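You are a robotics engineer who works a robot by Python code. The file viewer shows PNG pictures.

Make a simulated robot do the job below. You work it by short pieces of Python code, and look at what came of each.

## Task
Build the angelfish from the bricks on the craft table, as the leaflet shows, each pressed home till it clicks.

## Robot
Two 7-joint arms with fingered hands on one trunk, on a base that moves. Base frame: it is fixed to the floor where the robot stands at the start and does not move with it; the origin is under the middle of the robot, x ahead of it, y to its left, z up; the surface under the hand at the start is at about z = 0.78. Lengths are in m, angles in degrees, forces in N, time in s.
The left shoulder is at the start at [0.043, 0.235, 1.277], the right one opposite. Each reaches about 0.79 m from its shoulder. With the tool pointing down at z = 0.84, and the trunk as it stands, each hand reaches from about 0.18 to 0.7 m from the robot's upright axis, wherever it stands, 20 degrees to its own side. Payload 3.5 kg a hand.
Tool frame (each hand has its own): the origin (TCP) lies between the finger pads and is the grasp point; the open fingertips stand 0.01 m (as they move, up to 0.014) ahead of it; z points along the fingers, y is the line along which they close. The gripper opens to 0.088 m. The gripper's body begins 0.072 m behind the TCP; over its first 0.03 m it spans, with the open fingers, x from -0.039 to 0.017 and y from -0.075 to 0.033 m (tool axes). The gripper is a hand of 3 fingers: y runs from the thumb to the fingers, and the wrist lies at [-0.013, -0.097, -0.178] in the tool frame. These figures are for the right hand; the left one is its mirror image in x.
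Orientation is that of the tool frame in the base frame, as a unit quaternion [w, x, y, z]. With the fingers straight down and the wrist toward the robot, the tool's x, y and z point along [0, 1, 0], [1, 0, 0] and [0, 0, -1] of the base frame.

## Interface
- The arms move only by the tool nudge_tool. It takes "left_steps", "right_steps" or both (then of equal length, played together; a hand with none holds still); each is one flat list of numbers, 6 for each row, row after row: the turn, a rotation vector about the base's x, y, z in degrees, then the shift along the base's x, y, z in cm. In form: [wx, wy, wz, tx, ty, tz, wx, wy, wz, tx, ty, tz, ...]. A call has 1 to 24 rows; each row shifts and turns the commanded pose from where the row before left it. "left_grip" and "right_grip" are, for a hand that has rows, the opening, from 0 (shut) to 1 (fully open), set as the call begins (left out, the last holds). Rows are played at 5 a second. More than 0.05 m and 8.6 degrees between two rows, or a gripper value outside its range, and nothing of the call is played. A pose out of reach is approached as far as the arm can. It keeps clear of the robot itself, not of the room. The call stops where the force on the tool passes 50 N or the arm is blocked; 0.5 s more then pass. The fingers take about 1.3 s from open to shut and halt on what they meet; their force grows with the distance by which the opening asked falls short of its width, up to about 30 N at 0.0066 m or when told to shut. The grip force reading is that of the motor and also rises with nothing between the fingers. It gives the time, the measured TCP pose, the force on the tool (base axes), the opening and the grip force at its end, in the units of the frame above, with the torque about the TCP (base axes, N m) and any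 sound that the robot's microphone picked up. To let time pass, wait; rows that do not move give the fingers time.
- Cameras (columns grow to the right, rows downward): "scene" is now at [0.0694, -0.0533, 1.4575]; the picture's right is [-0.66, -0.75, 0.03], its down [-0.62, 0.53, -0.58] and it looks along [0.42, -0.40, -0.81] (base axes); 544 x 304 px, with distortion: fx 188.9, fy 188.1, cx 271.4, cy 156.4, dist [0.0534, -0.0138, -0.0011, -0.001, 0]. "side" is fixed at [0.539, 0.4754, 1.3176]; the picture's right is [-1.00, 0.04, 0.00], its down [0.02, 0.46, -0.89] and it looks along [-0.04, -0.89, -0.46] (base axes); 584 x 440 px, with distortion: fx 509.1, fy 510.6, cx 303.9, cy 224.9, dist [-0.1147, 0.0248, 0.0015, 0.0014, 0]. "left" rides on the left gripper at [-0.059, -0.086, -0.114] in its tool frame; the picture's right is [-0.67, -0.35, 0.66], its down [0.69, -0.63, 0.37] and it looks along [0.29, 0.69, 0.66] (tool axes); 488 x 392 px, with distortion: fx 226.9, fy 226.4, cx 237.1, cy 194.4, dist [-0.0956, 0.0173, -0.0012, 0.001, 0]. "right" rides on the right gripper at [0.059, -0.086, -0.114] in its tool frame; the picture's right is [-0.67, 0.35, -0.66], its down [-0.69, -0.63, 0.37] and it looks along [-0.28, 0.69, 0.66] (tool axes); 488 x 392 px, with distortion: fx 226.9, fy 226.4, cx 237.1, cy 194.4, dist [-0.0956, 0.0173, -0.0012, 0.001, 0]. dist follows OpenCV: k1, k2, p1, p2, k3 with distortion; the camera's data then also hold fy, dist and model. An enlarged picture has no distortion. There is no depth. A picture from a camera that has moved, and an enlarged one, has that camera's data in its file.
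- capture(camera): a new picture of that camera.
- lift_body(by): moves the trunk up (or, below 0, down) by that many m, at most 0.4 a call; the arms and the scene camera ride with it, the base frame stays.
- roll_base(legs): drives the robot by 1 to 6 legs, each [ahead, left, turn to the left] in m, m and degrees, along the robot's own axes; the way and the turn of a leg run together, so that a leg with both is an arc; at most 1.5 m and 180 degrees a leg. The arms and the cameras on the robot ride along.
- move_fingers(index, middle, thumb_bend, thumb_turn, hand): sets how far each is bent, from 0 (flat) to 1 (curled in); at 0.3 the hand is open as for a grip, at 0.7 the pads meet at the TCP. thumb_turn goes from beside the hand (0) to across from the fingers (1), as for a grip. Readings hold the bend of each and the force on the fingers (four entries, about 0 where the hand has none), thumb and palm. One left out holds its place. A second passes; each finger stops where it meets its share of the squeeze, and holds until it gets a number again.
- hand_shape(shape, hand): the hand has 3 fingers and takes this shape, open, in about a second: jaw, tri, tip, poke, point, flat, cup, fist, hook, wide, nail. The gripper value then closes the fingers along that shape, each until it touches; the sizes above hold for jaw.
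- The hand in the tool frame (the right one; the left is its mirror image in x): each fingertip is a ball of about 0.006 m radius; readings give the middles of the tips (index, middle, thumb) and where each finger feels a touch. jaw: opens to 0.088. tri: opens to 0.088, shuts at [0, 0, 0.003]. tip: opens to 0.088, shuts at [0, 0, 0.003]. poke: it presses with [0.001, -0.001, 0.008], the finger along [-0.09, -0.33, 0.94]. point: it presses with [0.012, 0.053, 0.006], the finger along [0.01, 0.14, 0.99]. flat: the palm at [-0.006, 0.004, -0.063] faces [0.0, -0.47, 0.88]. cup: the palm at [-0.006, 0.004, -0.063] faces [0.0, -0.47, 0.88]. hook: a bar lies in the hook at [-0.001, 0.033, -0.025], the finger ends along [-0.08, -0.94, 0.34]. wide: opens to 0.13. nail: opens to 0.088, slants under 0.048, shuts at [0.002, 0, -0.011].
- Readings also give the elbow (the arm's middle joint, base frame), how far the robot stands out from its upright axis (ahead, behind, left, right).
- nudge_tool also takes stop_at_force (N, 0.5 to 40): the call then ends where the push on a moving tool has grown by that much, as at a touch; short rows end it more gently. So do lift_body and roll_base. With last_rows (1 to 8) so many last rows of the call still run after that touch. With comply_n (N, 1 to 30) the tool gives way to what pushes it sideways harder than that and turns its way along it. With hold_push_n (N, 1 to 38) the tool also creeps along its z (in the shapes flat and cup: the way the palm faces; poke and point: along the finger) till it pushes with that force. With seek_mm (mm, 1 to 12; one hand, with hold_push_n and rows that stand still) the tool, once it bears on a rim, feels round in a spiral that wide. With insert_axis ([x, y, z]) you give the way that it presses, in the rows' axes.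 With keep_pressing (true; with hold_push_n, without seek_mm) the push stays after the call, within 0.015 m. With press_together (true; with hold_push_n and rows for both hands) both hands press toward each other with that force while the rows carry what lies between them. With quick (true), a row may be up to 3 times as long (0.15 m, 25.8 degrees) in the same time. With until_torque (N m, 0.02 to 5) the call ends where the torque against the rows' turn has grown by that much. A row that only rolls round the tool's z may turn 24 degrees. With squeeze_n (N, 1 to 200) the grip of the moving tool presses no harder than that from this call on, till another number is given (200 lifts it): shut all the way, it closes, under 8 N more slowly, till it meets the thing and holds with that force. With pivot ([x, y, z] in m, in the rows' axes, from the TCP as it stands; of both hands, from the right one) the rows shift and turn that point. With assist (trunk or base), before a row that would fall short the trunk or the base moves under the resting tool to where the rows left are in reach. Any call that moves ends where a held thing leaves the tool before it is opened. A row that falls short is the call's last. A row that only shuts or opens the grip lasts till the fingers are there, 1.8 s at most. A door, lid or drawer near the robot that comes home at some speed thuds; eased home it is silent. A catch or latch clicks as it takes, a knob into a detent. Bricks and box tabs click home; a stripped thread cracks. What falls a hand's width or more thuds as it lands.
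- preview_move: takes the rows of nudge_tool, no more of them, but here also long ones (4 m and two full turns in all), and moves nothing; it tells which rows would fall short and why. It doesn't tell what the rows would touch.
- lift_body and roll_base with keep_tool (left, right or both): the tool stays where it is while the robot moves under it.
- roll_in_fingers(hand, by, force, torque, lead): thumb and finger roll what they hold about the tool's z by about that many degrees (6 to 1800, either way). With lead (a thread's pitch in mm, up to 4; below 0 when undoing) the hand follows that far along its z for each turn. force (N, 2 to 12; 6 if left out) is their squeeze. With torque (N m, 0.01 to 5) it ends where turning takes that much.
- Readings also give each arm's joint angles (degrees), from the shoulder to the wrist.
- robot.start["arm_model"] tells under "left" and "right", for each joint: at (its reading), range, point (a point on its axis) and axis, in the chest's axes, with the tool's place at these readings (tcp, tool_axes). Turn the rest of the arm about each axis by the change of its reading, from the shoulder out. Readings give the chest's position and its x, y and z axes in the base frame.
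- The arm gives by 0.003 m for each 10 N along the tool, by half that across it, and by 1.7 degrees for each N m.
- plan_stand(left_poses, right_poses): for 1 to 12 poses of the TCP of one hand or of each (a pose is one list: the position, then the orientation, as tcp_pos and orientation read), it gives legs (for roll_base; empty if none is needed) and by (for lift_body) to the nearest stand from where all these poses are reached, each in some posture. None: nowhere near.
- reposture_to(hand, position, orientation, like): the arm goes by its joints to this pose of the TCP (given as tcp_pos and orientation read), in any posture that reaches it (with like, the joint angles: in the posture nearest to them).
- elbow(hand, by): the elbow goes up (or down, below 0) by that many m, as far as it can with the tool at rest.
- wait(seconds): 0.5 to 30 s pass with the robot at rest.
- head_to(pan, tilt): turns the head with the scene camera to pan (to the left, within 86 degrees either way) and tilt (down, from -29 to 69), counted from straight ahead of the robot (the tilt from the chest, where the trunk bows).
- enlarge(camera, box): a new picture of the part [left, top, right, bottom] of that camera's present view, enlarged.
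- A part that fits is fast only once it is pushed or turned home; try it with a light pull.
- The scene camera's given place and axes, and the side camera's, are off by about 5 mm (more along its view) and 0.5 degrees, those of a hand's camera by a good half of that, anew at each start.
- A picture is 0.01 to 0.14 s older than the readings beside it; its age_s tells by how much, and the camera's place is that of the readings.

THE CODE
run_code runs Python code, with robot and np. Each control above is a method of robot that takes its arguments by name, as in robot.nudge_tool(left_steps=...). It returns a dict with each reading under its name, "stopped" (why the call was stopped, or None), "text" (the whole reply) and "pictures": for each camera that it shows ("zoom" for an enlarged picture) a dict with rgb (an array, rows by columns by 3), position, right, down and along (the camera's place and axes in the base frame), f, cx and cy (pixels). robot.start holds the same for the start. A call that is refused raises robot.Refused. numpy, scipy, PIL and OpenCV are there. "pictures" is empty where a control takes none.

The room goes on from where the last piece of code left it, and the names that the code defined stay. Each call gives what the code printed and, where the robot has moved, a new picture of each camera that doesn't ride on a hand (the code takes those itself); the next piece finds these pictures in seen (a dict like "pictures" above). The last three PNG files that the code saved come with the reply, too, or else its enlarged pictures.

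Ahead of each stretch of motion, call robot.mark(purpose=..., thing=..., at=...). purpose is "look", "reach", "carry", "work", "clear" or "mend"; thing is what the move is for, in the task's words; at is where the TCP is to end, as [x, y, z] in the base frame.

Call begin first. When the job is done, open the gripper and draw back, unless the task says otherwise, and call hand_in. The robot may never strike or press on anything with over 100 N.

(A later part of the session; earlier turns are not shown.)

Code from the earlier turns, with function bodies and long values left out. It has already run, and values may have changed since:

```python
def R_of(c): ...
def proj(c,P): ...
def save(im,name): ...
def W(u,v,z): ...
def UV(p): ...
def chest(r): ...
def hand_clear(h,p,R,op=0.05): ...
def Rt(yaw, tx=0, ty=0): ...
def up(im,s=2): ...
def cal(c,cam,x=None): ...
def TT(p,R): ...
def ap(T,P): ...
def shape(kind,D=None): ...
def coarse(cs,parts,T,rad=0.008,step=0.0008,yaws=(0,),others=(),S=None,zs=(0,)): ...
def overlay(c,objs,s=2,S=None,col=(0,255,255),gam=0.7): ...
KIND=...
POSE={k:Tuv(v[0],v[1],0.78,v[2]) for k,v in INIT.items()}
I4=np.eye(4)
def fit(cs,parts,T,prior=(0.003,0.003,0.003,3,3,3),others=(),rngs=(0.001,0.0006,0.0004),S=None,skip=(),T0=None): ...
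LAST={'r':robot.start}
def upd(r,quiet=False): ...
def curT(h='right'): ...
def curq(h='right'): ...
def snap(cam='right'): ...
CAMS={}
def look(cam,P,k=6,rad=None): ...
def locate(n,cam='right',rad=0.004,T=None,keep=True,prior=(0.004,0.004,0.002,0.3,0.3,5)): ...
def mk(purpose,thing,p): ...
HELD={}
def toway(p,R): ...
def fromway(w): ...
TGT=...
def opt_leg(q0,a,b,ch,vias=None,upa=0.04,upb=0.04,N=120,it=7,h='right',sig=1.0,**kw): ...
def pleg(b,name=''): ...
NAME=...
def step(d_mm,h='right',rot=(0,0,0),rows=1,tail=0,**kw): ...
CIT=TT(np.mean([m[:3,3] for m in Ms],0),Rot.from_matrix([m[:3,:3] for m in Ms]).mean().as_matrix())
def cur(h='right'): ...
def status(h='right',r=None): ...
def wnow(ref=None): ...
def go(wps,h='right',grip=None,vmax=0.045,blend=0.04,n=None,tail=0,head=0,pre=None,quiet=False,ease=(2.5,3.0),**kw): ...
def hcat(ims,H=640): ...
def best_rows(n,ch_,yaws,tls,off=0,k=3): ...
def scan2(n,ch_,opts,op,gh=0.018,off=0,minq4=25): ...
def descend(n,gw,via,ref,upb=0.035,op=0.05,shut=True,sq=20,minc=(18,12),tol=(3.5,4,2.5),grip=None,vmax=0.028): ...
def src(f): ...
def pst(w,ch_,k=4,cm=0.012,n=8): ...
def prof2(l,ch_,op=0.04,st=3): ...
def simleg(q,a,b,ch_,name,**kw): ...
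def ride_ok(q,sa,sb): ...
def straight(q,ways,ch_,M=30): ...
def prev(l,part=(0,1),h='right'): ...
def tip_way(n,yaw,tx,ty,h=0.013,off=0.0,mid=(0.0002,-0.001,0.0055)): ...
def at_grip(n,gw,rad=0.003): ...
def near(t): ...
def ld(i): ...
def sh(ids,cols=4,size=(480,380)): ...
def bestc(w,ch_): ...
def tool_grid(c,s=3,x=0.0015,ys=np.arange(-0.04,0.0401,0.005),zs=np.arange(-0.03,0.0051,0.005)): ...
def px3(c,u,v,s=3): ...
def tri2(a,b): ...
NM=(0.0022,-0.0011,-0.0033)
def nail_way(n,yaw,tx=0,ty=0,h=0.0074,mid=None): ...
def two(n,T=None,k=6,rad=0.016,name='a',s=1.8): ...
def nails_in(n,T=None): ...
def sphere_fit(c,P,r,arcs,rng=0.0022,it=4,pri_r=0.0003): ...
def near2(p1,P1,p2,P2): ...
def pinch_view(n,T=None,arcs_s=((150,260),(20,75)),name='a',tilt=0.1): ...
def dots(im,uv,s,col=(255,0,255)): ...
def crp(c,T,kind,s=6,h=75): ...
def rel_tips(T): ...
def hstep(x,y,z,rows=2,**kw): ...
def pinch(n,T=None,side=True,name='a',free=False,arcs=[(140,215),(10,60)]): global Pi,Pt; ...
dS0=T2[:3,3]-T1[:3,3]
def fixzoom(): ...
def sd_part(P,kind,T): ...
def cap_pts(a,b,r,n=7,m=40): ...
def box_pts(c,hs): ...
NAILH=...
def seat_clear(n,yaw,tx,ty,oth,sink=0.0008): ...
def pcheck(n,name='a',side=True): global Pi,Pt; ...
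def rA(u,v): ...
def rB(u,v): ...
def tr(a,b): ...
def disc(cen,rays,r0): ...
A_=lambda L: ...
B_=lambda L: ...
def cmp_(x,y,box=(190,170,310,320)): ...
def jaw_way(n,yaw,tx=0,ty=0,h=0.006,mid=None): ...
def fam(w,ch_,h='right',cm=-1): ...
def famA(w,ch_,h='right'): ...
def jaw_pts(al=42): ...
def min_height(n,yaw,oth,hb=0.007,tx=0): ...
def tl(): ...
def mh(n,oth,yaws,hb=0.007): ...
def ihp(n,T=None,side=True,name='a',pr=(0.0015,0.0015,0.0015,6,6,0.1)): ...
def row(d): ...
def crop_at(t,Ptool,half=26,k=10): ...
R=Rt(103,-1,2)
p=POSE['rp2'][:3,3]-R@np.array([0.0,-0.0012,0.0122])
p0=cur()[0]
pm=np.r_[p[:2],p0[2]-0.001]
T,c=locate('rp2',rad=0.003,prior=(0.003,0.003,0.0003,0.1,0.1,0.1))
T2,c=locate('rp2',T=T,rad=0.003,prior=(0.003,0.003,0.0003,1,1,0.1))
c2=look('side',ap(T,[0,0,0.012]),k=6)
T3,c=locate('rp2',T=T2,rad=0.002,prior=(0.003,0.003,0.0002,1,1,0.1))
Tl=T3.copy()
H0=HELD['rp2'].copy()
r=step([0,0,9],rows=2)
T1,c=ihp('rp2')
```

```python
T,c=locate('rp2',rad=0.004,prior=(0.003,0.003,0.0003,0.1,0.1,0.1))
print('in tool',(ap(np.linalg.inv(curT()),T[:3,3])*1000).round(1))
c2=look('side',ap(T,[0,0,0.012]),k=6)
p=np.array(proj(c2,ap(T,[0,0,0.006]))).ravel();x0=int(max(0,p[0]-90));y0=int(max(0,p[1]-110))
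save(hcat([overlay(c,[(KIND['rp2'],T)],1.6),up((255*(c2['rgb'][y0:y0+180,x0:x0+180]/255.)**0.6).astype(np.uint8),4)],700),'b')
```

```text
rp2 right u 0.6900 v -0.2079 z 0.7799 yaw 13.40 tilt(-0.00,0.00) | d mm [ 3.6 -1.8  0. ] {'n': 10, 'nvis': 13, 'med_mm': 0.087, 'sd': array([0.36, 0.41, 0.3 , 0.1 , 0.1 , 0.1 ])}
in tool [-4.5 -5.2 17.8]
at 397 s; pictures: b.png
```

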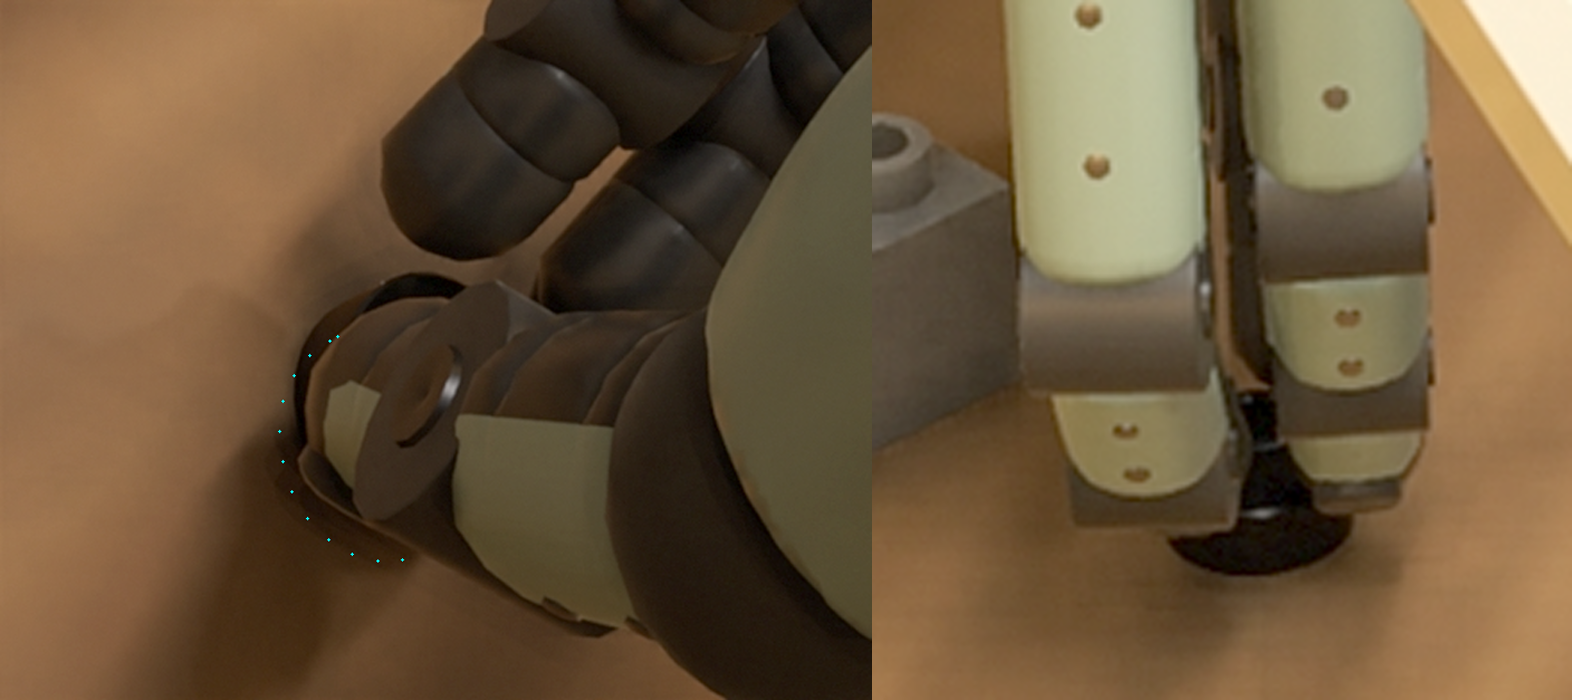

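```python
print(dS0)
mk('mend',NAME['rp2'],cur()[0]+[0,0,0.016])
r=step([0,0,16],rows=2,right_grip=0.3)
r=upd(robot.hand_shape(shape='nail',hand='right'));status('right',r);tl()
T,c=locate('rp2',rad=0.004,prior=(0.003,0.003,0.0003,0.1,0.1,0.1));POSE['rp2']=T
print('in tool',(ap(np.linalg.inv(curT()),T[:3,3])*1000).round(1))
save(overlay(c,[(KIND['rp2'],T)],1.4),'a')
```

```text
[-0.0008  0.005  -0.    ]
t 398.2 stopped None | uvz [ 0.6844 -0.2047  0.8139] yaw 102.7 z-axis [-0.037  0.01  -0.999] read [ 0.6862 -0.2041  0.8125] F [-0.8  0.3 -0.4] w 0.0255 gf 0.1
   q [31.3, 87.2, -104.9, 69.1, 17.2, 50.6, 26.1] elbow [ 0.585 -0.324  1.243]
   >> stops so far: 1
t 399.1 stopped None | uvz [ 0.6844 -0.2048  0.8139] yaw 102.7 z-axis [-0.036  0.01  -0.999] read [ 0.6862 -0.2042  0.8125] F [ 0.1 -0.3  0. ] w 0.0758 gf 0.0
   q [31.3, 87.2, -104.9, 69.1, 17.2, 50.6, 26.1] elbow [ 0.585 -0.324  1.243]
   >> stops so far: 1
t 399.1 tips [[-0.2, 48.9, 2.0], [-6.6, -3.5, -34.4], [-0.2, -49.0, 1.7]] ff [0.0, 0.0, 0.0] w 0.0758 gf 0.0 bend [0.32, 0.9, 0.34, 0.98] Fz 0.0
     touch [[0.002, 0.0059, 0.0044], [-0.0069, 0.0067, 0.0028], [0.0003, -0.0099, 0.0058]] | None
rp2 right u 0.6871 v -0.2057 z 0.7799 yaw 9.40 tilt(-0.00,-0.00) | d mm [0.7 0.4 0. ] {'n': 71, 'nvis': 71, 'med_mm': 0.092, 'sd': array([0.13, 0.2 , 0.29, 0.1 , 0.1 , 0.1 ])}
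in tool [-3.5 -2.1 33.8]
at 399 s; pictures: scene, side, a.png
```

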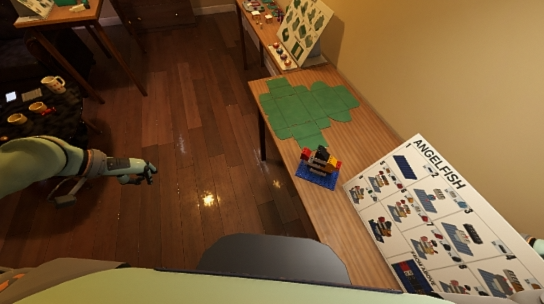

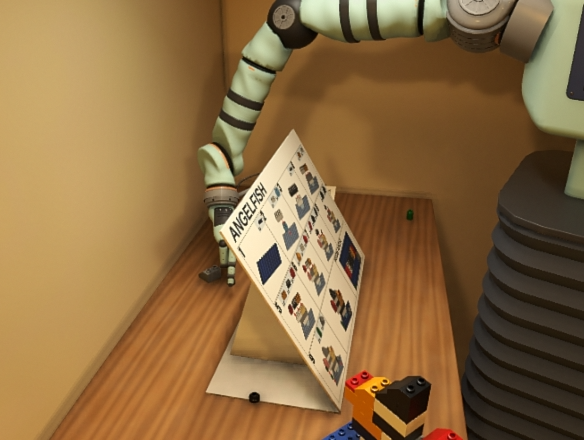

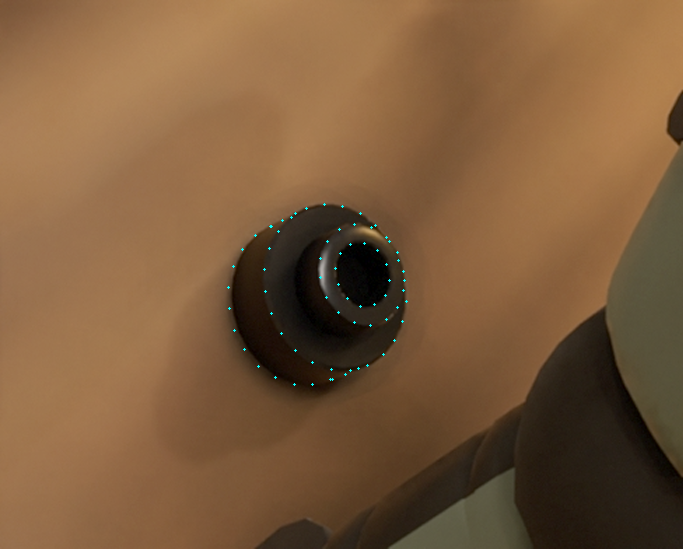

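```python
Tg,c=locate('grey',rad=0.003,prior=(0.003,0.003,0.0008,0.3,0.3,3));POSE['grey']=Tg
save(overlay(c,[(KIND['grey'],Tg)],1.4),'a')
print(NM,shape(KIND['grey']).keys())
for s in (1,-1): print(UV(ap(Tg,[s*0.008,0.008,0.0235])).round(4),UV(ap(Tg,[s*0.008,-0.008,0.0235])).round(4))
ch=chest(LAST['r'])
Pb=ap(Tg,[-0.008,0,0.0192+0.00426])
for yaw,tx,ty in ((126,0,0),(126,0,-8),(126,4,-8),(126,-4,-8),(122,0,-10),(130,0,-12),(-15,0,0),(-15,0,8),(-15,0,-8)):
    R=Rt(yaw,tx,ty);p=Pb-R@np.array([-0.002,-0.0015,0.0085]);b=np.r_[UV(p),yaw,tx,ty]
    print((yaw,tx,ty),'hand',(hand_clear('right',p,R,0.02).min()*1000).round(1),end=' ')
    l=opt_leg(curq(),wnow(),b,ch,vias=None,upa=0,upb=0.015,skip=('rp2','grey'),N=40,it=3,op=0.02,endm=0.01,sig=0.3);pleg(l)
```

```text
grey right u 0.7346 v -0.2201 z 0.7803 yaw -35.60 tilt(-0.21,-0.08) | d mm [-0.3 -0.9 -0. ] {'n': 16, 'nvis': 17, 'med_mm': 0.061, 'sd': array([0.46, 0.71, 0.79, 0.3 , 0.3 , 1.88])}
(0.0022, -0.0011, -0.0033) dict_keys(['segs', 'circ', 'cyl', 'planes', 'h', 'studs', 'rad'])
[ 0.7457 -0.2182  0.8038] [ 0.7364 -0.2312  0.8038]
[ 0.7327 -0.2089  0.8038] [ 0.7234 -0.2219  0.8037]
(126, 0, 0) hand 3.9  cost 4.07 arm/hand/self/joint/err/viol/len [-22   4 310  33   0   0  27] qend [  32   73 -108   35   -7   82   14]
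(126, 0, -8) hand 21.8  cost 2.08 arm/hand/self/joint/err/viol/len [ -1  22 321  42   0   0  20] qend [  30   79 -104   48    1   70    8]
(126, 4, -8) hand 28.4  cost 1.57 arm/hand/self/joint/err/viol/len [  7  28 324  41   0   0  18] qend [  33   82 -106   54    1   61   11]
(126, -4, -8) hand 15.4  cost 2.79 arm/hand/self/joint/err/viol/len [ -8  15 316  39   0   0  22] qend [  27   76 -103   41    1   79    4]
(122, 0, -10) hand 31.2  cost 1.36 arm/hand/self/joint/err/viol/len [ 11  31 325  42   0   0  15] qend [  29   82 -103   53    7   64    8]
(130, 0, -12) hand 25.7  cost 1.78 arm/hand/self/joint/err/viol/len [  3  26 323  41   0   0  21] qend [  28   80 -103   49    2   69    1]
(-15, 0, 0) hand 28.0  cost 10.73 arm/hand/self/joint/err/viol/len [-26   4 318   0  74   0  75] qend [  60   82 -147   95  164   45    0]
(-15, 0, 8) hand 21.7  cost 7.64 arm/hand/self/joint/err/viol/len [-23  11 316   0  35   0  69] qend [  62   81 -147   94  164   45    7]
(-15, 0, -8) hand 33.5  cost 14.26 arm/hand/self/joint/err/viol/len [-33 -10 318   0 113   0  70] qend [  59   84 -147   99  164   47  -10]
at 399 s; pictures: a.png
```

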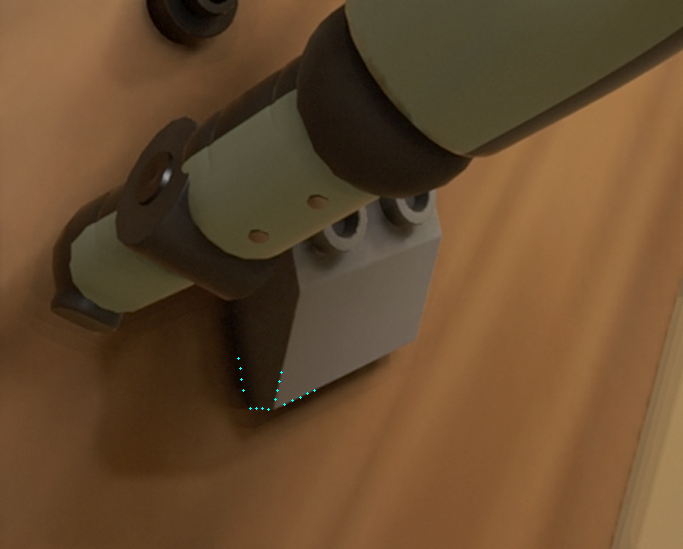

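```python
n='rp2'
gw=nail_way(n,104,0,0,0.0082,mid=(0.0019,-0.0014,-0.0034));mk('mend',NAME[n],W(*gw[:3]))
p,R=fromway(gw);p0=cur()[0]
r=go([(np.r_[p[:2],p[2]+0.016],R),(np.r_[p[:2],p[2]+0.006],R)],grip=0.075,n=6,blend=0.004,squeeze_n=2);tl()
T3,m=pinch(n)
```

```text
t 400.9 stopped None | uvz [ 0.6881 -0.2057  0.7905] yaw 103.8 z-axis [-0.005 -0.002 -1.   ] read [ 0.6888 -0.2037  0.7894] F [ 0.  -0.2  0. ] w 0.0156 gf 0.0
   q [29.4, 83.0, -103.9, 64.3, 18.1, 49.9, 24.3] elbow [ 0.584 -0.321  1.219]
   >> stops so far: 1
   rows 6 err mm [-0.5 -1.8 -0.2] deg [-0.14  0.28 -0.24]
t 400.9 tips [[3.0, 10.4, -10.5], [-6.8, -2.5, -39.8], [0.5, -16.3, -12.2]] ff [0.0, 0.0, 0.0] w 0.0156 gf 0.0 bend [0.74, 0.93, 0.5, 1.0] Fz 0.0
     touch [[0.002, 0.0059, 0.0044], [-0.0069, 0.0067, 0.0028], [0.0003, -0.0099, 0.0058]] | None
hand u 0.6875 v -0.2071 z 0.7800 yaw 9.40 tilt(-0.00,-0.00) 40 41 0.065
side 37 38 0.229 miss 1.19 shift [-0.92 -2.72  3.46]
balls in tool [ 3.2  8.3 -9.9] [  3.7 -15.8 -12.2] | nails rel. plate [-0.3  8.7 10.9] [ 1.2 -8.6 12.2] mid [ 0.49  0.02 11.55]
at 401 s; pictures: scene, side, a.png
```

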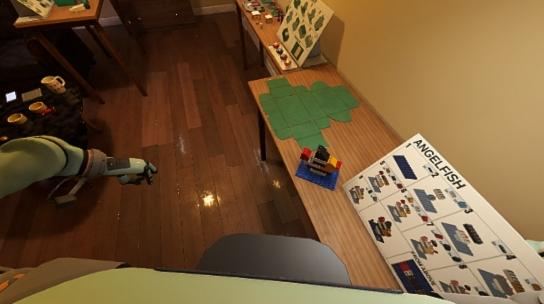

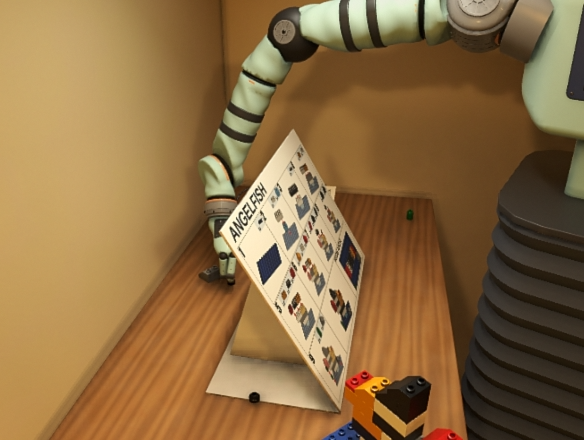

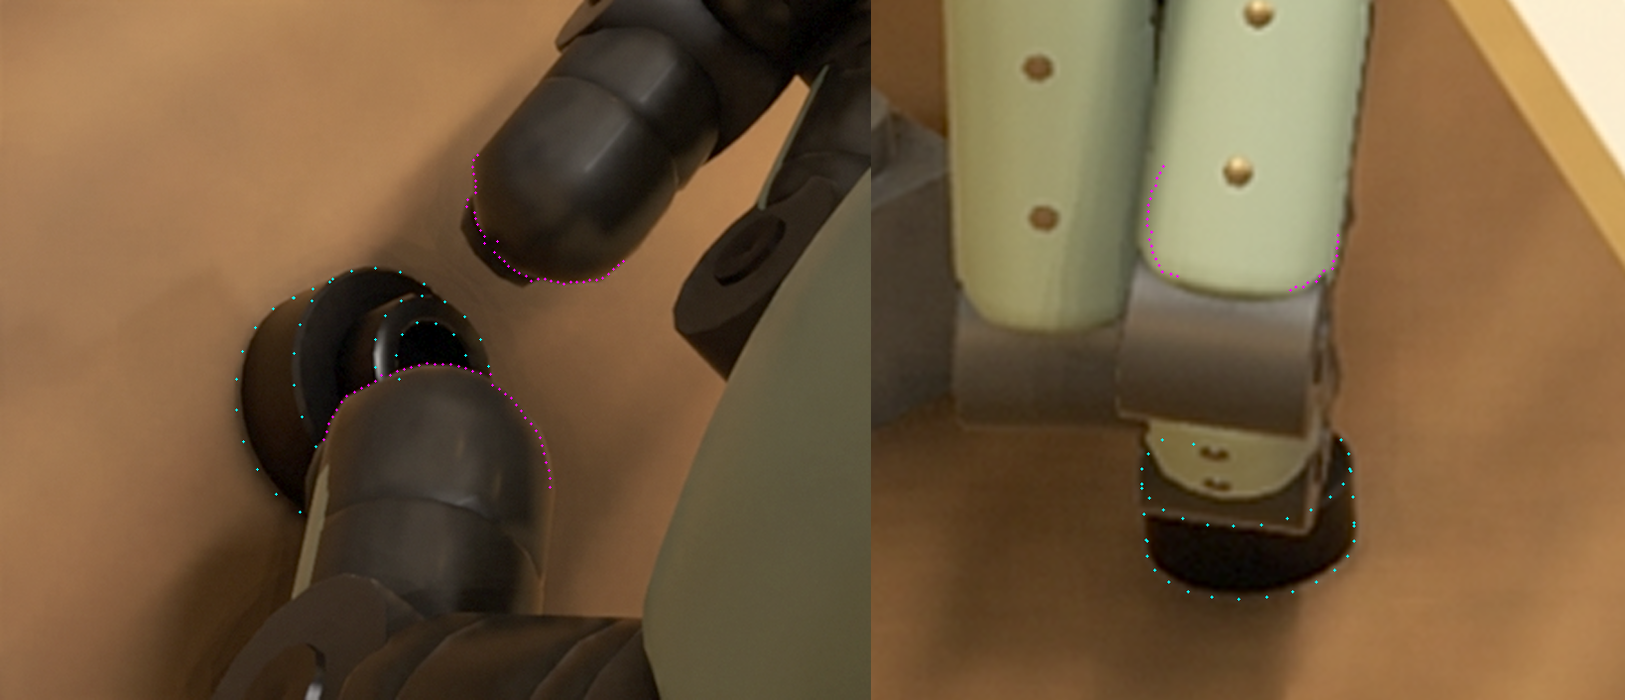

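```python
print('first pinch: plate in tool',(HELD['rp1'][:3,3]*1000).round(2),HELD['rp1'][:3,2].round(3))
for t in (372.1,372.8,373.7,374.6):
    c0=CAMS[('right',t)];Tt=TT(c0['position'],R_of(c0).T)@np.linalg.inv(CIT);print(t,UV(Tt[:3,3]).round(4),toway(Tt[:3,3],Tt[:3,:3])[3:].round(1))
T3,m=pinch('rp2',side=False,name=None)
print('now: plate in tool',(ap(np.linalg.inv(curT()),T3[:3,3])*1000).round(2))
```

```text
first pinch: plate in tool [ 3.74 -1.7   4.88] [-0.224  0.074 -0.972]
372.1 [ 0.7918 -0.2084  0.7907] [ 75.8  -3.4 -11.9]
372.8 [ 0.7925 -0.2084  0.7843] [ 75.6  -3.5 -11.9]
373.7 [ 0.7924 -0.2083  0.7847] [ 75.6  -3.5 -11.9]
374.6 [ 0.7918 -0.2088  0.7891] [ 75.8  -3.5 -11.9]
hand u 0.6875 v -0.2070 z 0.7800 yaw 9.40 tilt(-0.00,-0.00) 40 41 0.068
balls in tool [ 3.2  8.3 -9.9] [  3.7 -15.8 -12.2] | nails rel. plate [ 1.3  6.2 14.4] [  2.8 -11.1  15.7] mid [ 2.06 -2.46 15.06]
now: plate in tool [ 0.84 -1.13 10.57]
at 401 s; pictures: 1448_zoom.png, 1449_zoom.png
```

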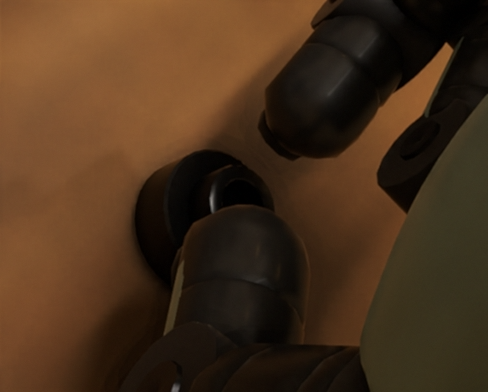

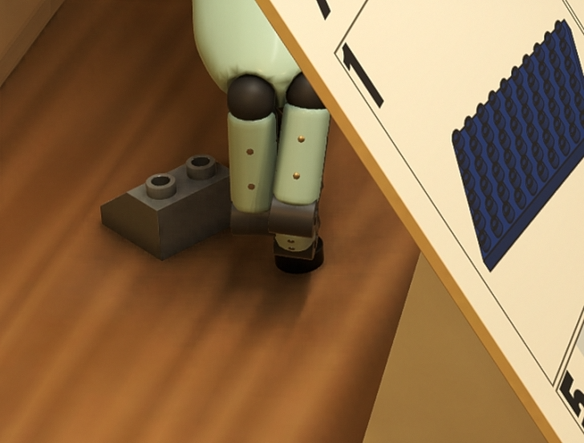

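```python
POSE['rp2']=T3
r=hstep(-0.3,0,-6.0,rows=2);tl()
T3,m=pinch('rp2',side=False,name='a')
print('now: plate in tool',(ap(np.linalg.inv(curT()),T3[:3,3])*1000).round(2))
```

```text
t 402.0 stopped None | uvz [ 0.6884 -0.2048  0.7833] yaw 103.7 z-axis [-0.005 -0.001 -1.   ] read [ 0.6895 -0.2056  0.783 ] F [-0.  -0.9 -0.3] w 0.0076 gf 0.1
   q [28.7, 81.7, -103.7, 62.6, 18.2, 50.5, 24.0] elbow [ 0.585 -0.318  1.213]
   >> stops so far: 1
t 402.0 tips [[2.6, 10.4, -10.4], [-7.3, -3.2, -39.4], [1.8, -11.1, -12.4]] ff [0.1, 0.1, 0.0] w 0.0076 gf 0.1 bend [0.73, 0.93, 0.5, 1.0] Fz -0.3
     touch [[0.002, 0.0059, 0.0044], [-0.0069, 0.0067, 0.0028], [0.0003, -0.0099, 0.0058]] | None
hand u 0.6881 v -0.2063 z 0.7799 yaw 9.40 tilt(-0.00,-0.00) 18 23 0.042
balls in tool [ 3.4  8.1 -9.4] [  3.3 -12.4 -12. ] | nails rel. plate [1.8 6.3 6.7] [ 2.7 -7.5  8.3] mid [ 2.28 -0.61  7.46]
now: plate in tool [ 0.56 -1.42  3.34]
at 402 s; pictures: scene, side, a.png
```

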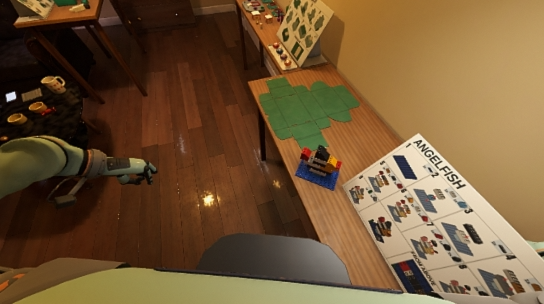

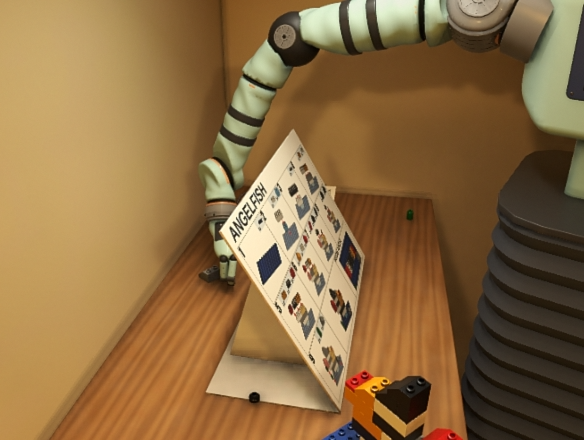

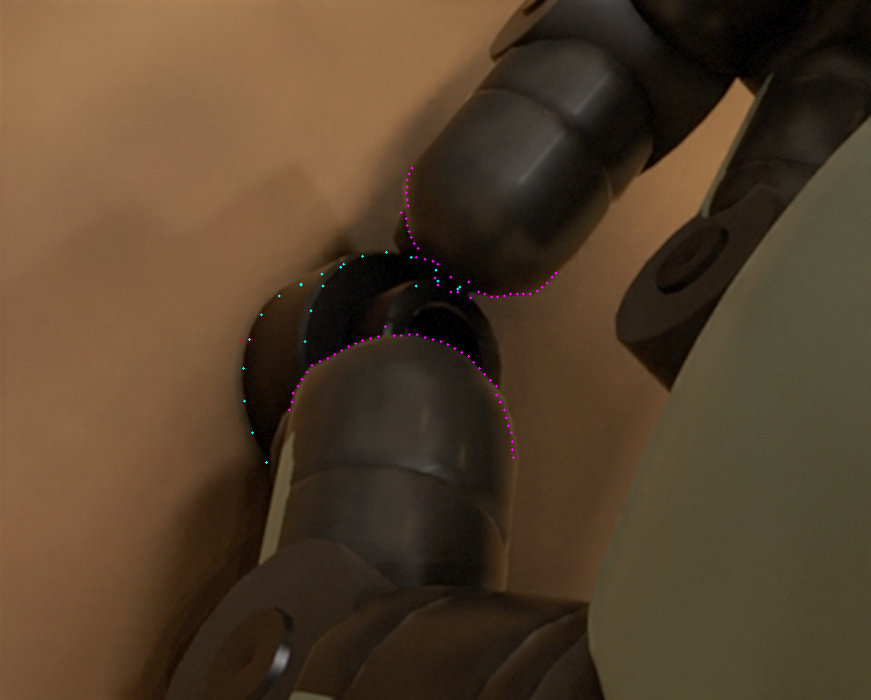

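```python
POSE['rp2']=T3;n='rp2'
r=upd(robot.nudge_tool(right_steps=[0]*6*2,right_grip=0,squeeze_n=2));tl()
def trk(n,T=None,name='a',pr=(0.001,0.001,0.0004,3,3,0.1),side=True):
    Tt=curT();T=Tt@HELD[n] if T is None else T;t=np.array(LAST['r']['right_fingertips']);Rn=Tt[:3,:3]
    c=look('right',ap(T,[0,0,0.010]),rad=0.016);Pt_=ap(Tt,t[2]+[0.0015,-0.002,0.0003]);Pi_=ap(Tt,t[0]+[0.0008,-0.001,0.0008])
    c['S']=np.array([np.r_[Pt_,0.0068],np.r_[Pt_+Rn@[0,-0.006,-0.001],0.007],np.r_[Pt_+Rn@[0,-0.013,-0.002],0.008],np.r_[Pt_+Rn@[0.002,-0.001,0.005],0.0035],np.r_[Pi_,0.0072]])
    T1,s=coarse([c],[(KIND[n],I4)],T,rad=0.0015,step=0.0003)
    T1,info=fit([c],[(KIND[n],I4)],T1,prior=pr,rngs=(0.0008,0.0006,0.0004,0.0003));Hn=np.linalg.inv(Tt)@T1
    print('held',(Hn[:3,3]*1000).round(2),'axis',Hn[:3,2].round(3),info['n'],info['nvis'],info['med_mm'],'z',round(T1[2,3],4))
    ims=[overlay(c,[(KIND[n],T1)],1.5)]
    if side: c2=look('side',ap(T,[0,0,0.008]),k=6);p=np.array(proj(c2,ap(T,[0,0,0.006]))).ravel();x0=int(max(0,p[0]-110));y0=int(max(0,p[1]-110));ims.append(up((255*(c2['rgb'][y0:y0+220,x0:x0+220]/255.)**0.6).astype(np.uint8),3))
    im=hcat(ims,560)
    if name: save(im,name)
    return T1,Hn
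T1,Hn=trk(n,T3,name='a',pr=(0.001,0.001,0.0002,0.5,0.5,0.1));HELD[n]=Hn
ff=LAST['r']['right_finger forces']
if ff[0]>0.8 and ff[4]>0.8:
    mk('mend',NAME[n],cur()[0]+[0,0,0.005]);r=step([0,0,6],rows=2);tl();T1,Hn=trk(n,name='b')
```

```text
t 403.1 tips [[3.5, 7.5, -9.4], [-7.2, -2.8, -42.3], [2.5, -9.7, -10.7]] ff [2.0, 0.0, 2.2] w 0.0041 gf 2.1 bend [0.74, 0.95, 0.5, 1.0] Fz 0.3
     touch [[0.0001, 0.0044, -0.0063], None, [0.0009, -0.0063, -0.0071]] | None
held [ 0.45 -2.83  3.62] axis [ 0.004 -0.001 -1.   ] 14 16 0.088 z 0.7799
t 403.9 stopped None | uvz [ 0.6884 -0.2045  0.7898] yaw 103.7 z-axis [-0.004 -0.002 -1.   ] read [ 0.6882 -0.2051  0.7896] F [-0.3  0.1 -0.3] w 0.0041 gf 2.1
   q [29.2, 83.0, -103.7, 64.2, 18.0, 49.9, 24.3] elbow [ 0.586 -0.317  1.218]
   >> stops so far: 1
t 403.9 tips [[3.5, 7.5, -9.4], [-7.5, -1.9, -43.1], [2.5, -9.7, -10.7]] ff [1.9, 0.0, 1.9] w 0.0041 gf 2.1 bend [0.74, 0.95, 0.5, 1.0] Fz -0.3
     touch [[0.0002, 0.0038, -0.0054], None, [0.0008, -0.0058, -0.0043]] | None
held [ 0.36 -2.89  3.63] axis [ 0.013  0.003 -1.   ] 15 16 0.056 z 0.7861
at 404 s; pictures: scene, side, a.png, b.png
```

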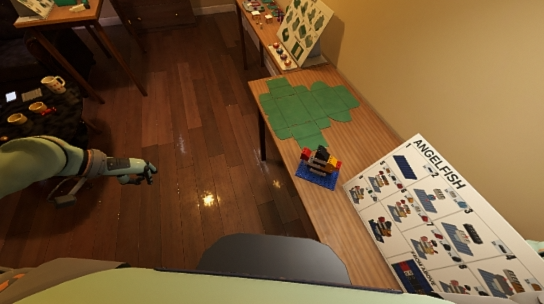

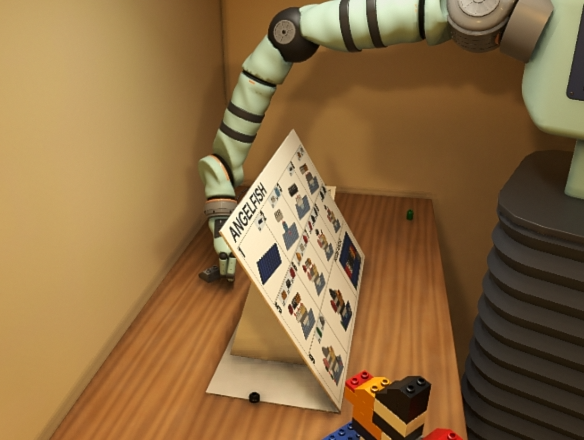

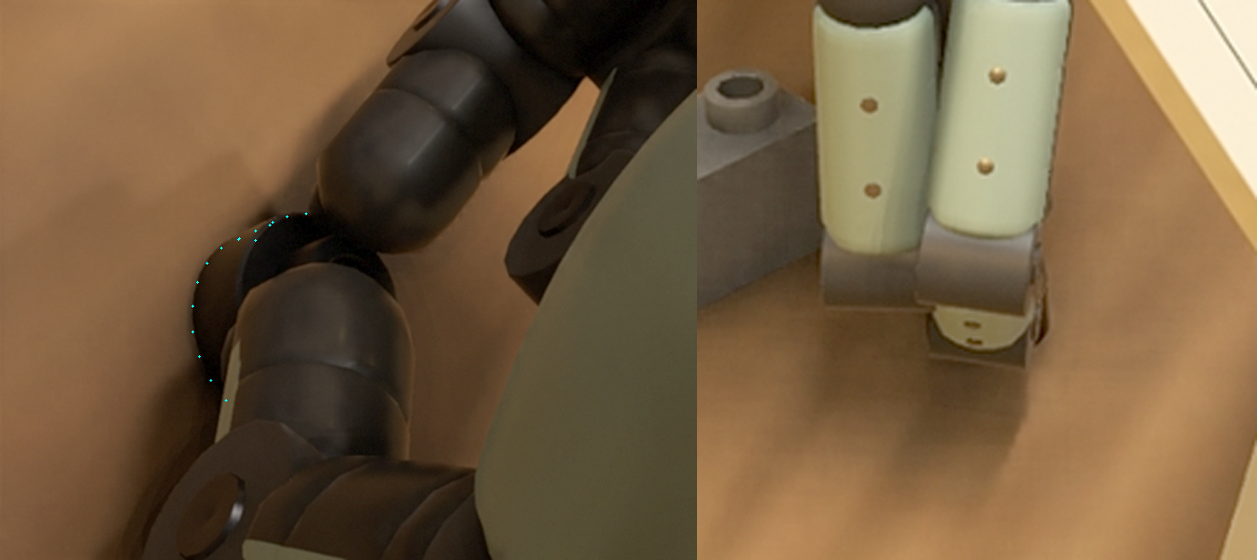

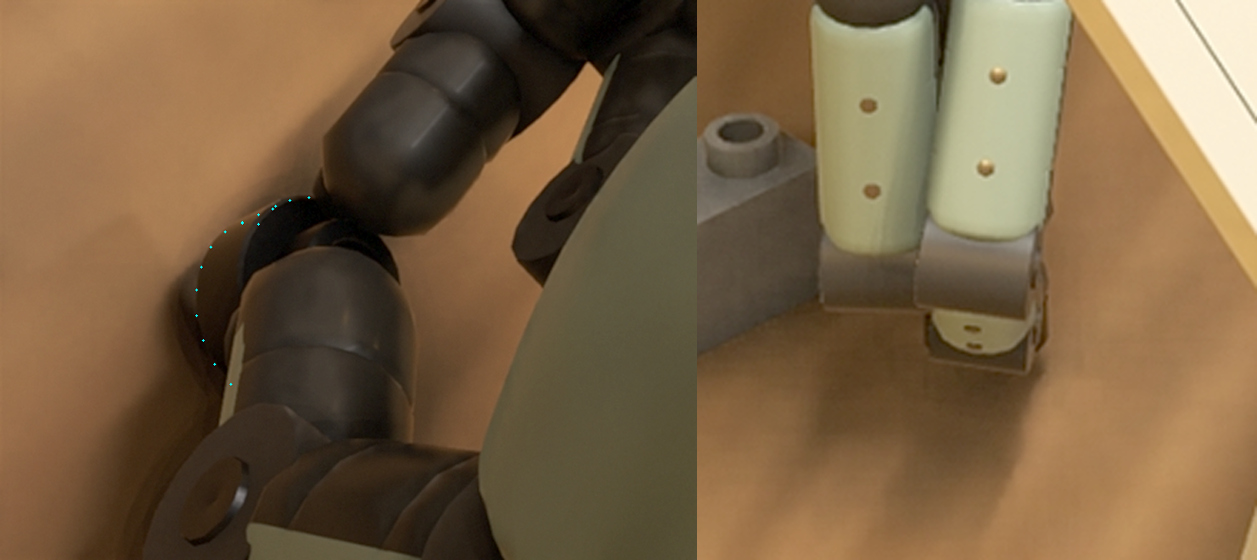

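```python
HELD[n]=Hn;Hs=Hn.copy()
Pb=ap(POSE['grey'],[-0.008,0,0.0192+0.00426]);Pb[2]=0.7798+0.02346
R=Rt(107,0,0);pe=Pb+[0,0,0.0045]-R@HELD[n][:3,3];p0,R0=cur();mk('mend',NAME[n],pe)
r=go([(np.r_[p0[:2]+0.15*(pe[:2]-p0[:2]),pe[2]+0.004],R0),(np.r_[p0[:2]+0.8*(pe[:2]-p0[:2]),pe[2]+0.004],R),(pe,R)],n=6,blend=0.006);tl()
T1,Hn=trk(n,name='a')
Tg,cg=locate('grey',rad=0.003,prior=(0.003,0.003,0.0005,0.1,0.1,3));print('plate in grey',(ap(np.linalg.inv(Tg),T1[:3,3])*1000).round(2))
save(overlay(cg,[(KIND['grey'],Tg),(KIND[n],T1)],1.6),'b')
```

```text
t 405.4 stopped None | uvz [ 0.7289 -0.2144  0.8114] yaw 107.2 z-axis [ 0.005  0.002 -1.   ] read [ 0.7274 -0.2142  0.8116] F [-0.2  0.4  0.3] w 0.0036 gf 1.9
   q [30.5, 81.3, -105.2, 52.1, 8.9, 62.4, 25.6] elbow [ 0.585 -0.312  1.214]
   >> stops so far: 1
   rows 6 err mm [ 1.4 -1.8 -0. ] deg [ 0.09 -0.31  0.2 ]
t 405.4 tips [[3.5, 7.5, -9.4], [-7.5, -1.9, -43.1], [2.5, -9.7, -10.7]] ff [2.4, 0.1, 2.3] w 0.0036 gf 1.9 bend [0.74, 0.95, 0.5, 1.0] Fz 0.3
     touch [[-0.0001, 0.0039, -0.0051], None, [0.0005, -0.0054, -0.0057]] | None
held [ 0.33 -2.98  3.64] axis [ 0.029  0.009 -1.   ] 14 16 0.121 z 0.8077
grey right u 0.7362 v -0.2214 z 0.7801 yaw -34.12 tilt(-0.22,-0.10) | d mm [ 1.6 -1.3 -0.1] {'n': 135, 'nvis': 151, 'med_mm': 0.155, 'sd': array([0.09, 0.22, 0.34, 0.1 , 0.1 , 0.32])}
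plate in grey [-7.75 -0.31 27.62]
at 405 s; pictures: scene, side, a.png, b.png
```

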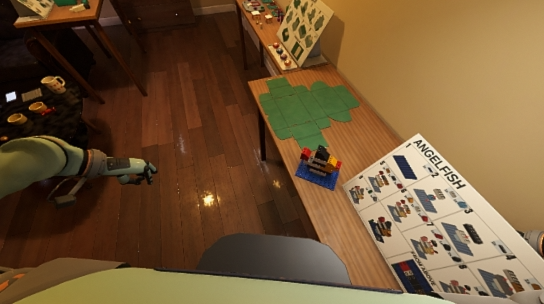

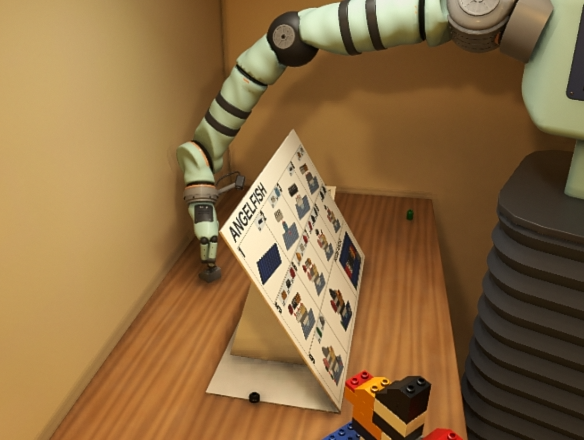

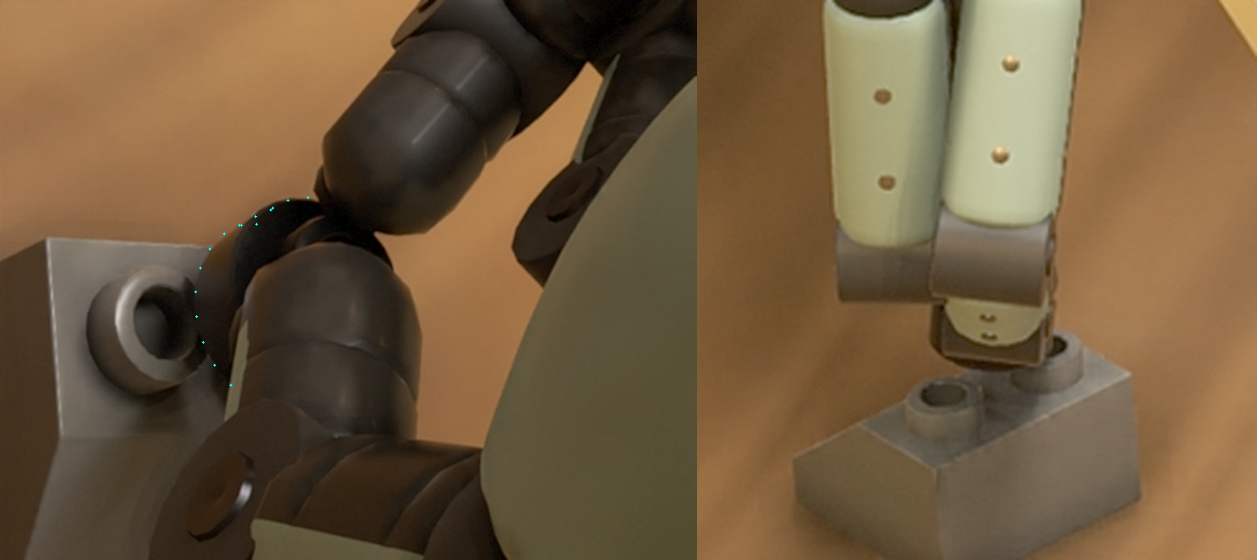

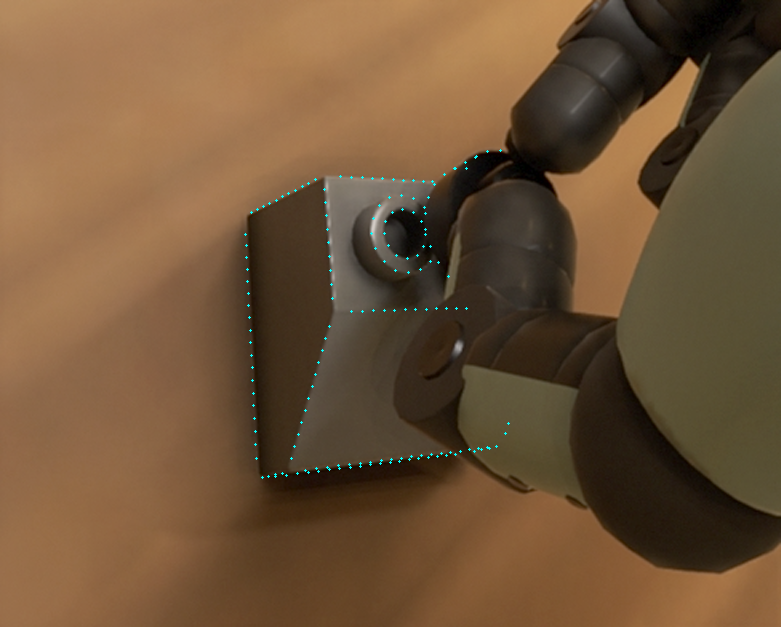

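```python
POSE['grey']=Tg
c0=snap('right');cc=cal(c0,'right');pp=np.array(proj(cc,ap(T1,[0,0,0.010]))).ravel()[:2];BOX=[int(pp[0])-30,int(pp[1])-24,int(pp[0])+30,int(pp[1])+24];print(BOX)
def zb(): return robot.enlarge(camera='right',box=BOX)['pictures']['zoom']['rgb'].astype(np.float32)
A0=zb()
r=upd(robot.nudge_tool(right_steps=[0]*6*9));tl()
A1=zb();T1,Hn=trk(n,name=None)
def nrm(a): return np.clip(255*(a/np.percentile(a,95))**0.55,0,255)
dif=np.clip(128+3*(nrm(A1)-nrm(A0)),0,255)
save(np.hstack([nrm(A0),nrm(A1),dif]).astype(np.uint8),'a')
```

```text
[198, 210, 258, 258]
t 407.3 tips [[3.5, 7.5, -9.4], [-7.5, -1.9, -43.1], [2.5, -9.7, -10.7]] ff [2.4, 0.0, 2.3] w 0.0036 gf 1.3 bend [0.74, 0.95, 0.5, 1.0] Fz 0.0
     touch [[0.0004, 0.0043, -0.0048], None, [0.0001, -0.0048, -0.0049]] | None
held [ 0.98 -3.78  3.62] axis [ 0.025  0.016 -1.   ] 13 18 0.09 z 0.8093
at 407 s; pictures: scene, side, a.png
```

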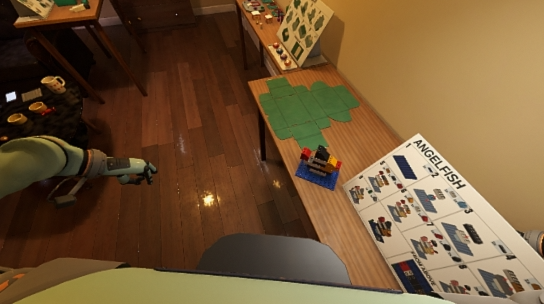

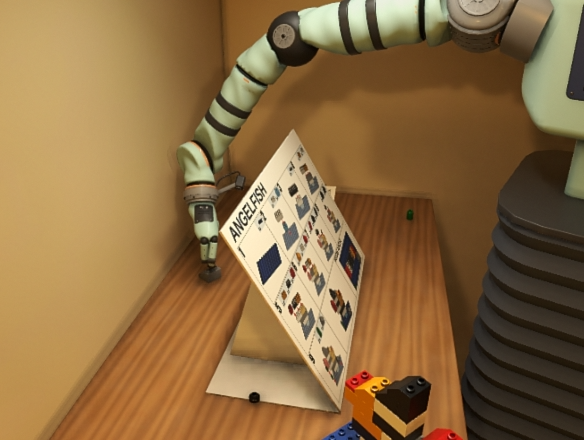

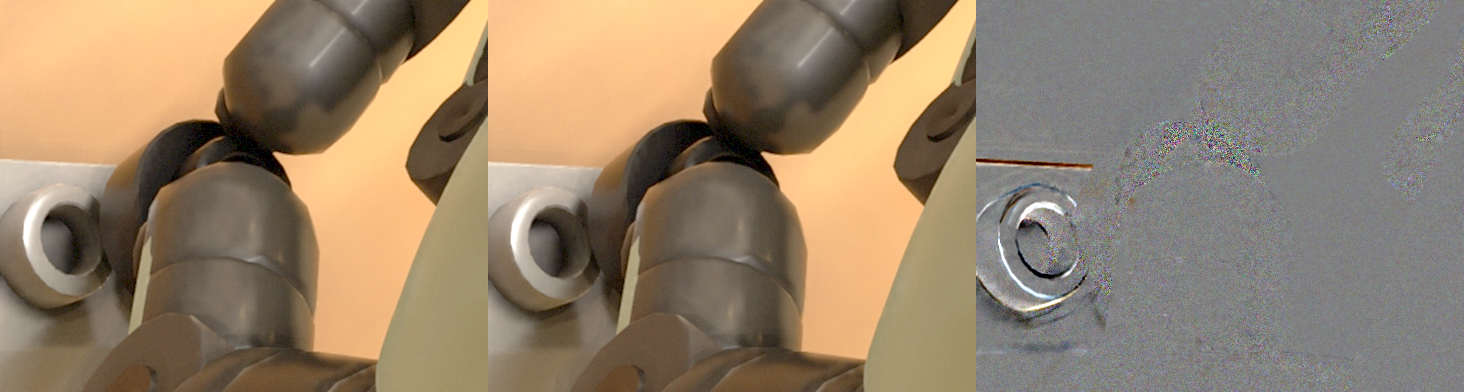

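```python
HELD['rp2']=Hs.copy();HELD['rp2'][:3,:3]=np.linalg.inv(curT())[:3,:3]
print(list(NAILH))
for nn,oth in (('rp2',[]),('rp1',[]),('rp2',['rp1']),('rp1',['rp2'])):
    print(nn,TGT[nn],oth)
    print('   ',[(y,min(seat_clear(nn,y,0,0,oth,sink=0.0012))) for y in list(range(-20,121,10))])
    print('   ',[(y,min(seat_clear(nn,y,0,0,oth,sink=0.0012))) for y in list(range(160,301,10))])
```

```text
['index', 'thumb', 'middle']
rp2 (6, 2, 6) []
    [(-20, np.float64(-5.6)), (-10, np.float64(-2.7)), (0, np.float64(-1.2)), (10, np.float64(-0.1)), (20, np.float64(0.9)), (30, np.float64(2.3)), (40, np.float64(2.9)), (50, np.float64(2.9)), (60, np.float64(2.4)), (70, np.float64(0.4)), (80, np.float64(-1.4)), (90, np.float64(-4.2)), (100, np.float64(-6.2)), (110, np.float64(-7.5)), (120, np.float64(-8.3))]
    [(160, np.float64(-8.7)), (170, np.float64(-6.0)), (180, np.float64(-3.0)), (190, np.float64(-0.6)), (200, np.float64(1.3)), (210, np.float64(2.4)), (220, np.float64(3.0)), (230, np.float64(3.0)), (240, np.float64(1.0)), (250, np.float64(-1.3)), (260, np.float64(-3.4)), (270, np.float64(-5.2)), (280, np.float64(-6.6)), (290, np.float64(-7.5)), (300, np.float64(-8.2))]
rp1 (6, 3, 6) []
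    [(-20, np.float64(-7.7)), (-10, np.float64(-6.8)), (0, np.float64(-5.5)), (10, np.float64(-3.8)), (20, np.float64(-1.7)), (30, np.float64(0.6)), (40, np.float64(2.9)), (50, np.float64(2.9)), (60, np.float64(2.6)), (70, np.float64(1.4)), (80, np.float64(-0.0)), (90, np.float64(-1.0)), (100, np.float64(-2.5)), (110, np.float64(-4.2)), (120, np.float64(-6.4))]
    [(160, np.float64(-9.2)), (170, np.float64(-9.0)), (180, np.float64(-8.2)), (190, np.float64(-6.3)), (200, np.float64(-3.2)), (210, np.float64(-0.4)), (220, np.float64(2.9)), (230, np.float64(2.9)), (240, np.float64(2.6)), (250, np.float64(1.1)), (260, np.float64(0.2)), (270, np.float64(-1.1)), (280, np.float64(-2.1)), (290, np.float64(-5.1)), (300, np.float64(-7.2))]
rp2 (6, 2, 6) ['rp1']
    [(-20, np.float64(-5.6)), (-10, np.float64(-2.7)), (0, np.float64(-1.2)), (10, np.float64(-0.1)), (20, np.float64(-0.8)), (30, np.float64(-1.5)), (40, np.float64(-1.6)), (50, np.float64(-1.4)), (60, np.float64(-0.9)), (70, np.float64(-0.1)), (80, np.float64(-1.4)), (90, np.float64(-4.2)), (100, np.float64(-6.2)), (110, np.float64(-7.5)), (120, np.float64(-8.3))]
    [(160, np.float64(-8.7)), (170, np.float64(-6.0)), (180, np.float64(-3.0)), (190, np.float64(-0.6)), (200, np.float64(-0.7)), (210, np.float64(-1.3)), (220, np.float64(-1.5)), (230, np.float64(-1.5)), (240, np.float64(-1.4)), (250, np.float64(-1.3)), (260, np.float64(-3.4)), (270, np.float64(-5.2)), (280, np.float64(-6.6)), (290, np.float64(-7.5)), (300, np.float64(-8.2))]
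rp1 (6, 3, 6) ['rp2']
    [(-20, np.float64(-7.7)), (-10, np.float64(-6.8)), (0, np.float64(-5.5)), (10, np.float64(-3.8)), (20, np.float64(-1.7)), (30, np.float64(-1.3)), (40, np.float64(-1.5)), (50, np.float64(-1.5)), (60, np.float64(-1.4)), (70, np.float64(-0.8)), (80, np.float64(-0.0)), (90, np.float64(-1.0)), (100, np.float64(-2.5)), (110, np.float64(-4.2)), (120, np.float64(-6.4))]
    [(160, np.float64(-9.2)), (170, np.float64(-9.0)), (180, np.float64(-8.2)), (190, np.float64(-6.3)), (200, np.float64(-3.2)), (210, np.float64(-1.4)), (220, np.float64(-1.6)), (230, np.float64(-1.4)), (240, np.float64(-0.8)), (250, np.float64(-0.1)), (260, np.float64(0.2)), (270, np.float64(-1.1)), (280, np.float64(-2.1)), (290, np.float64(-5.1)), (300, np.float64(-7.2))]
at 407 s; pictures: none, as the robot has not moved
```

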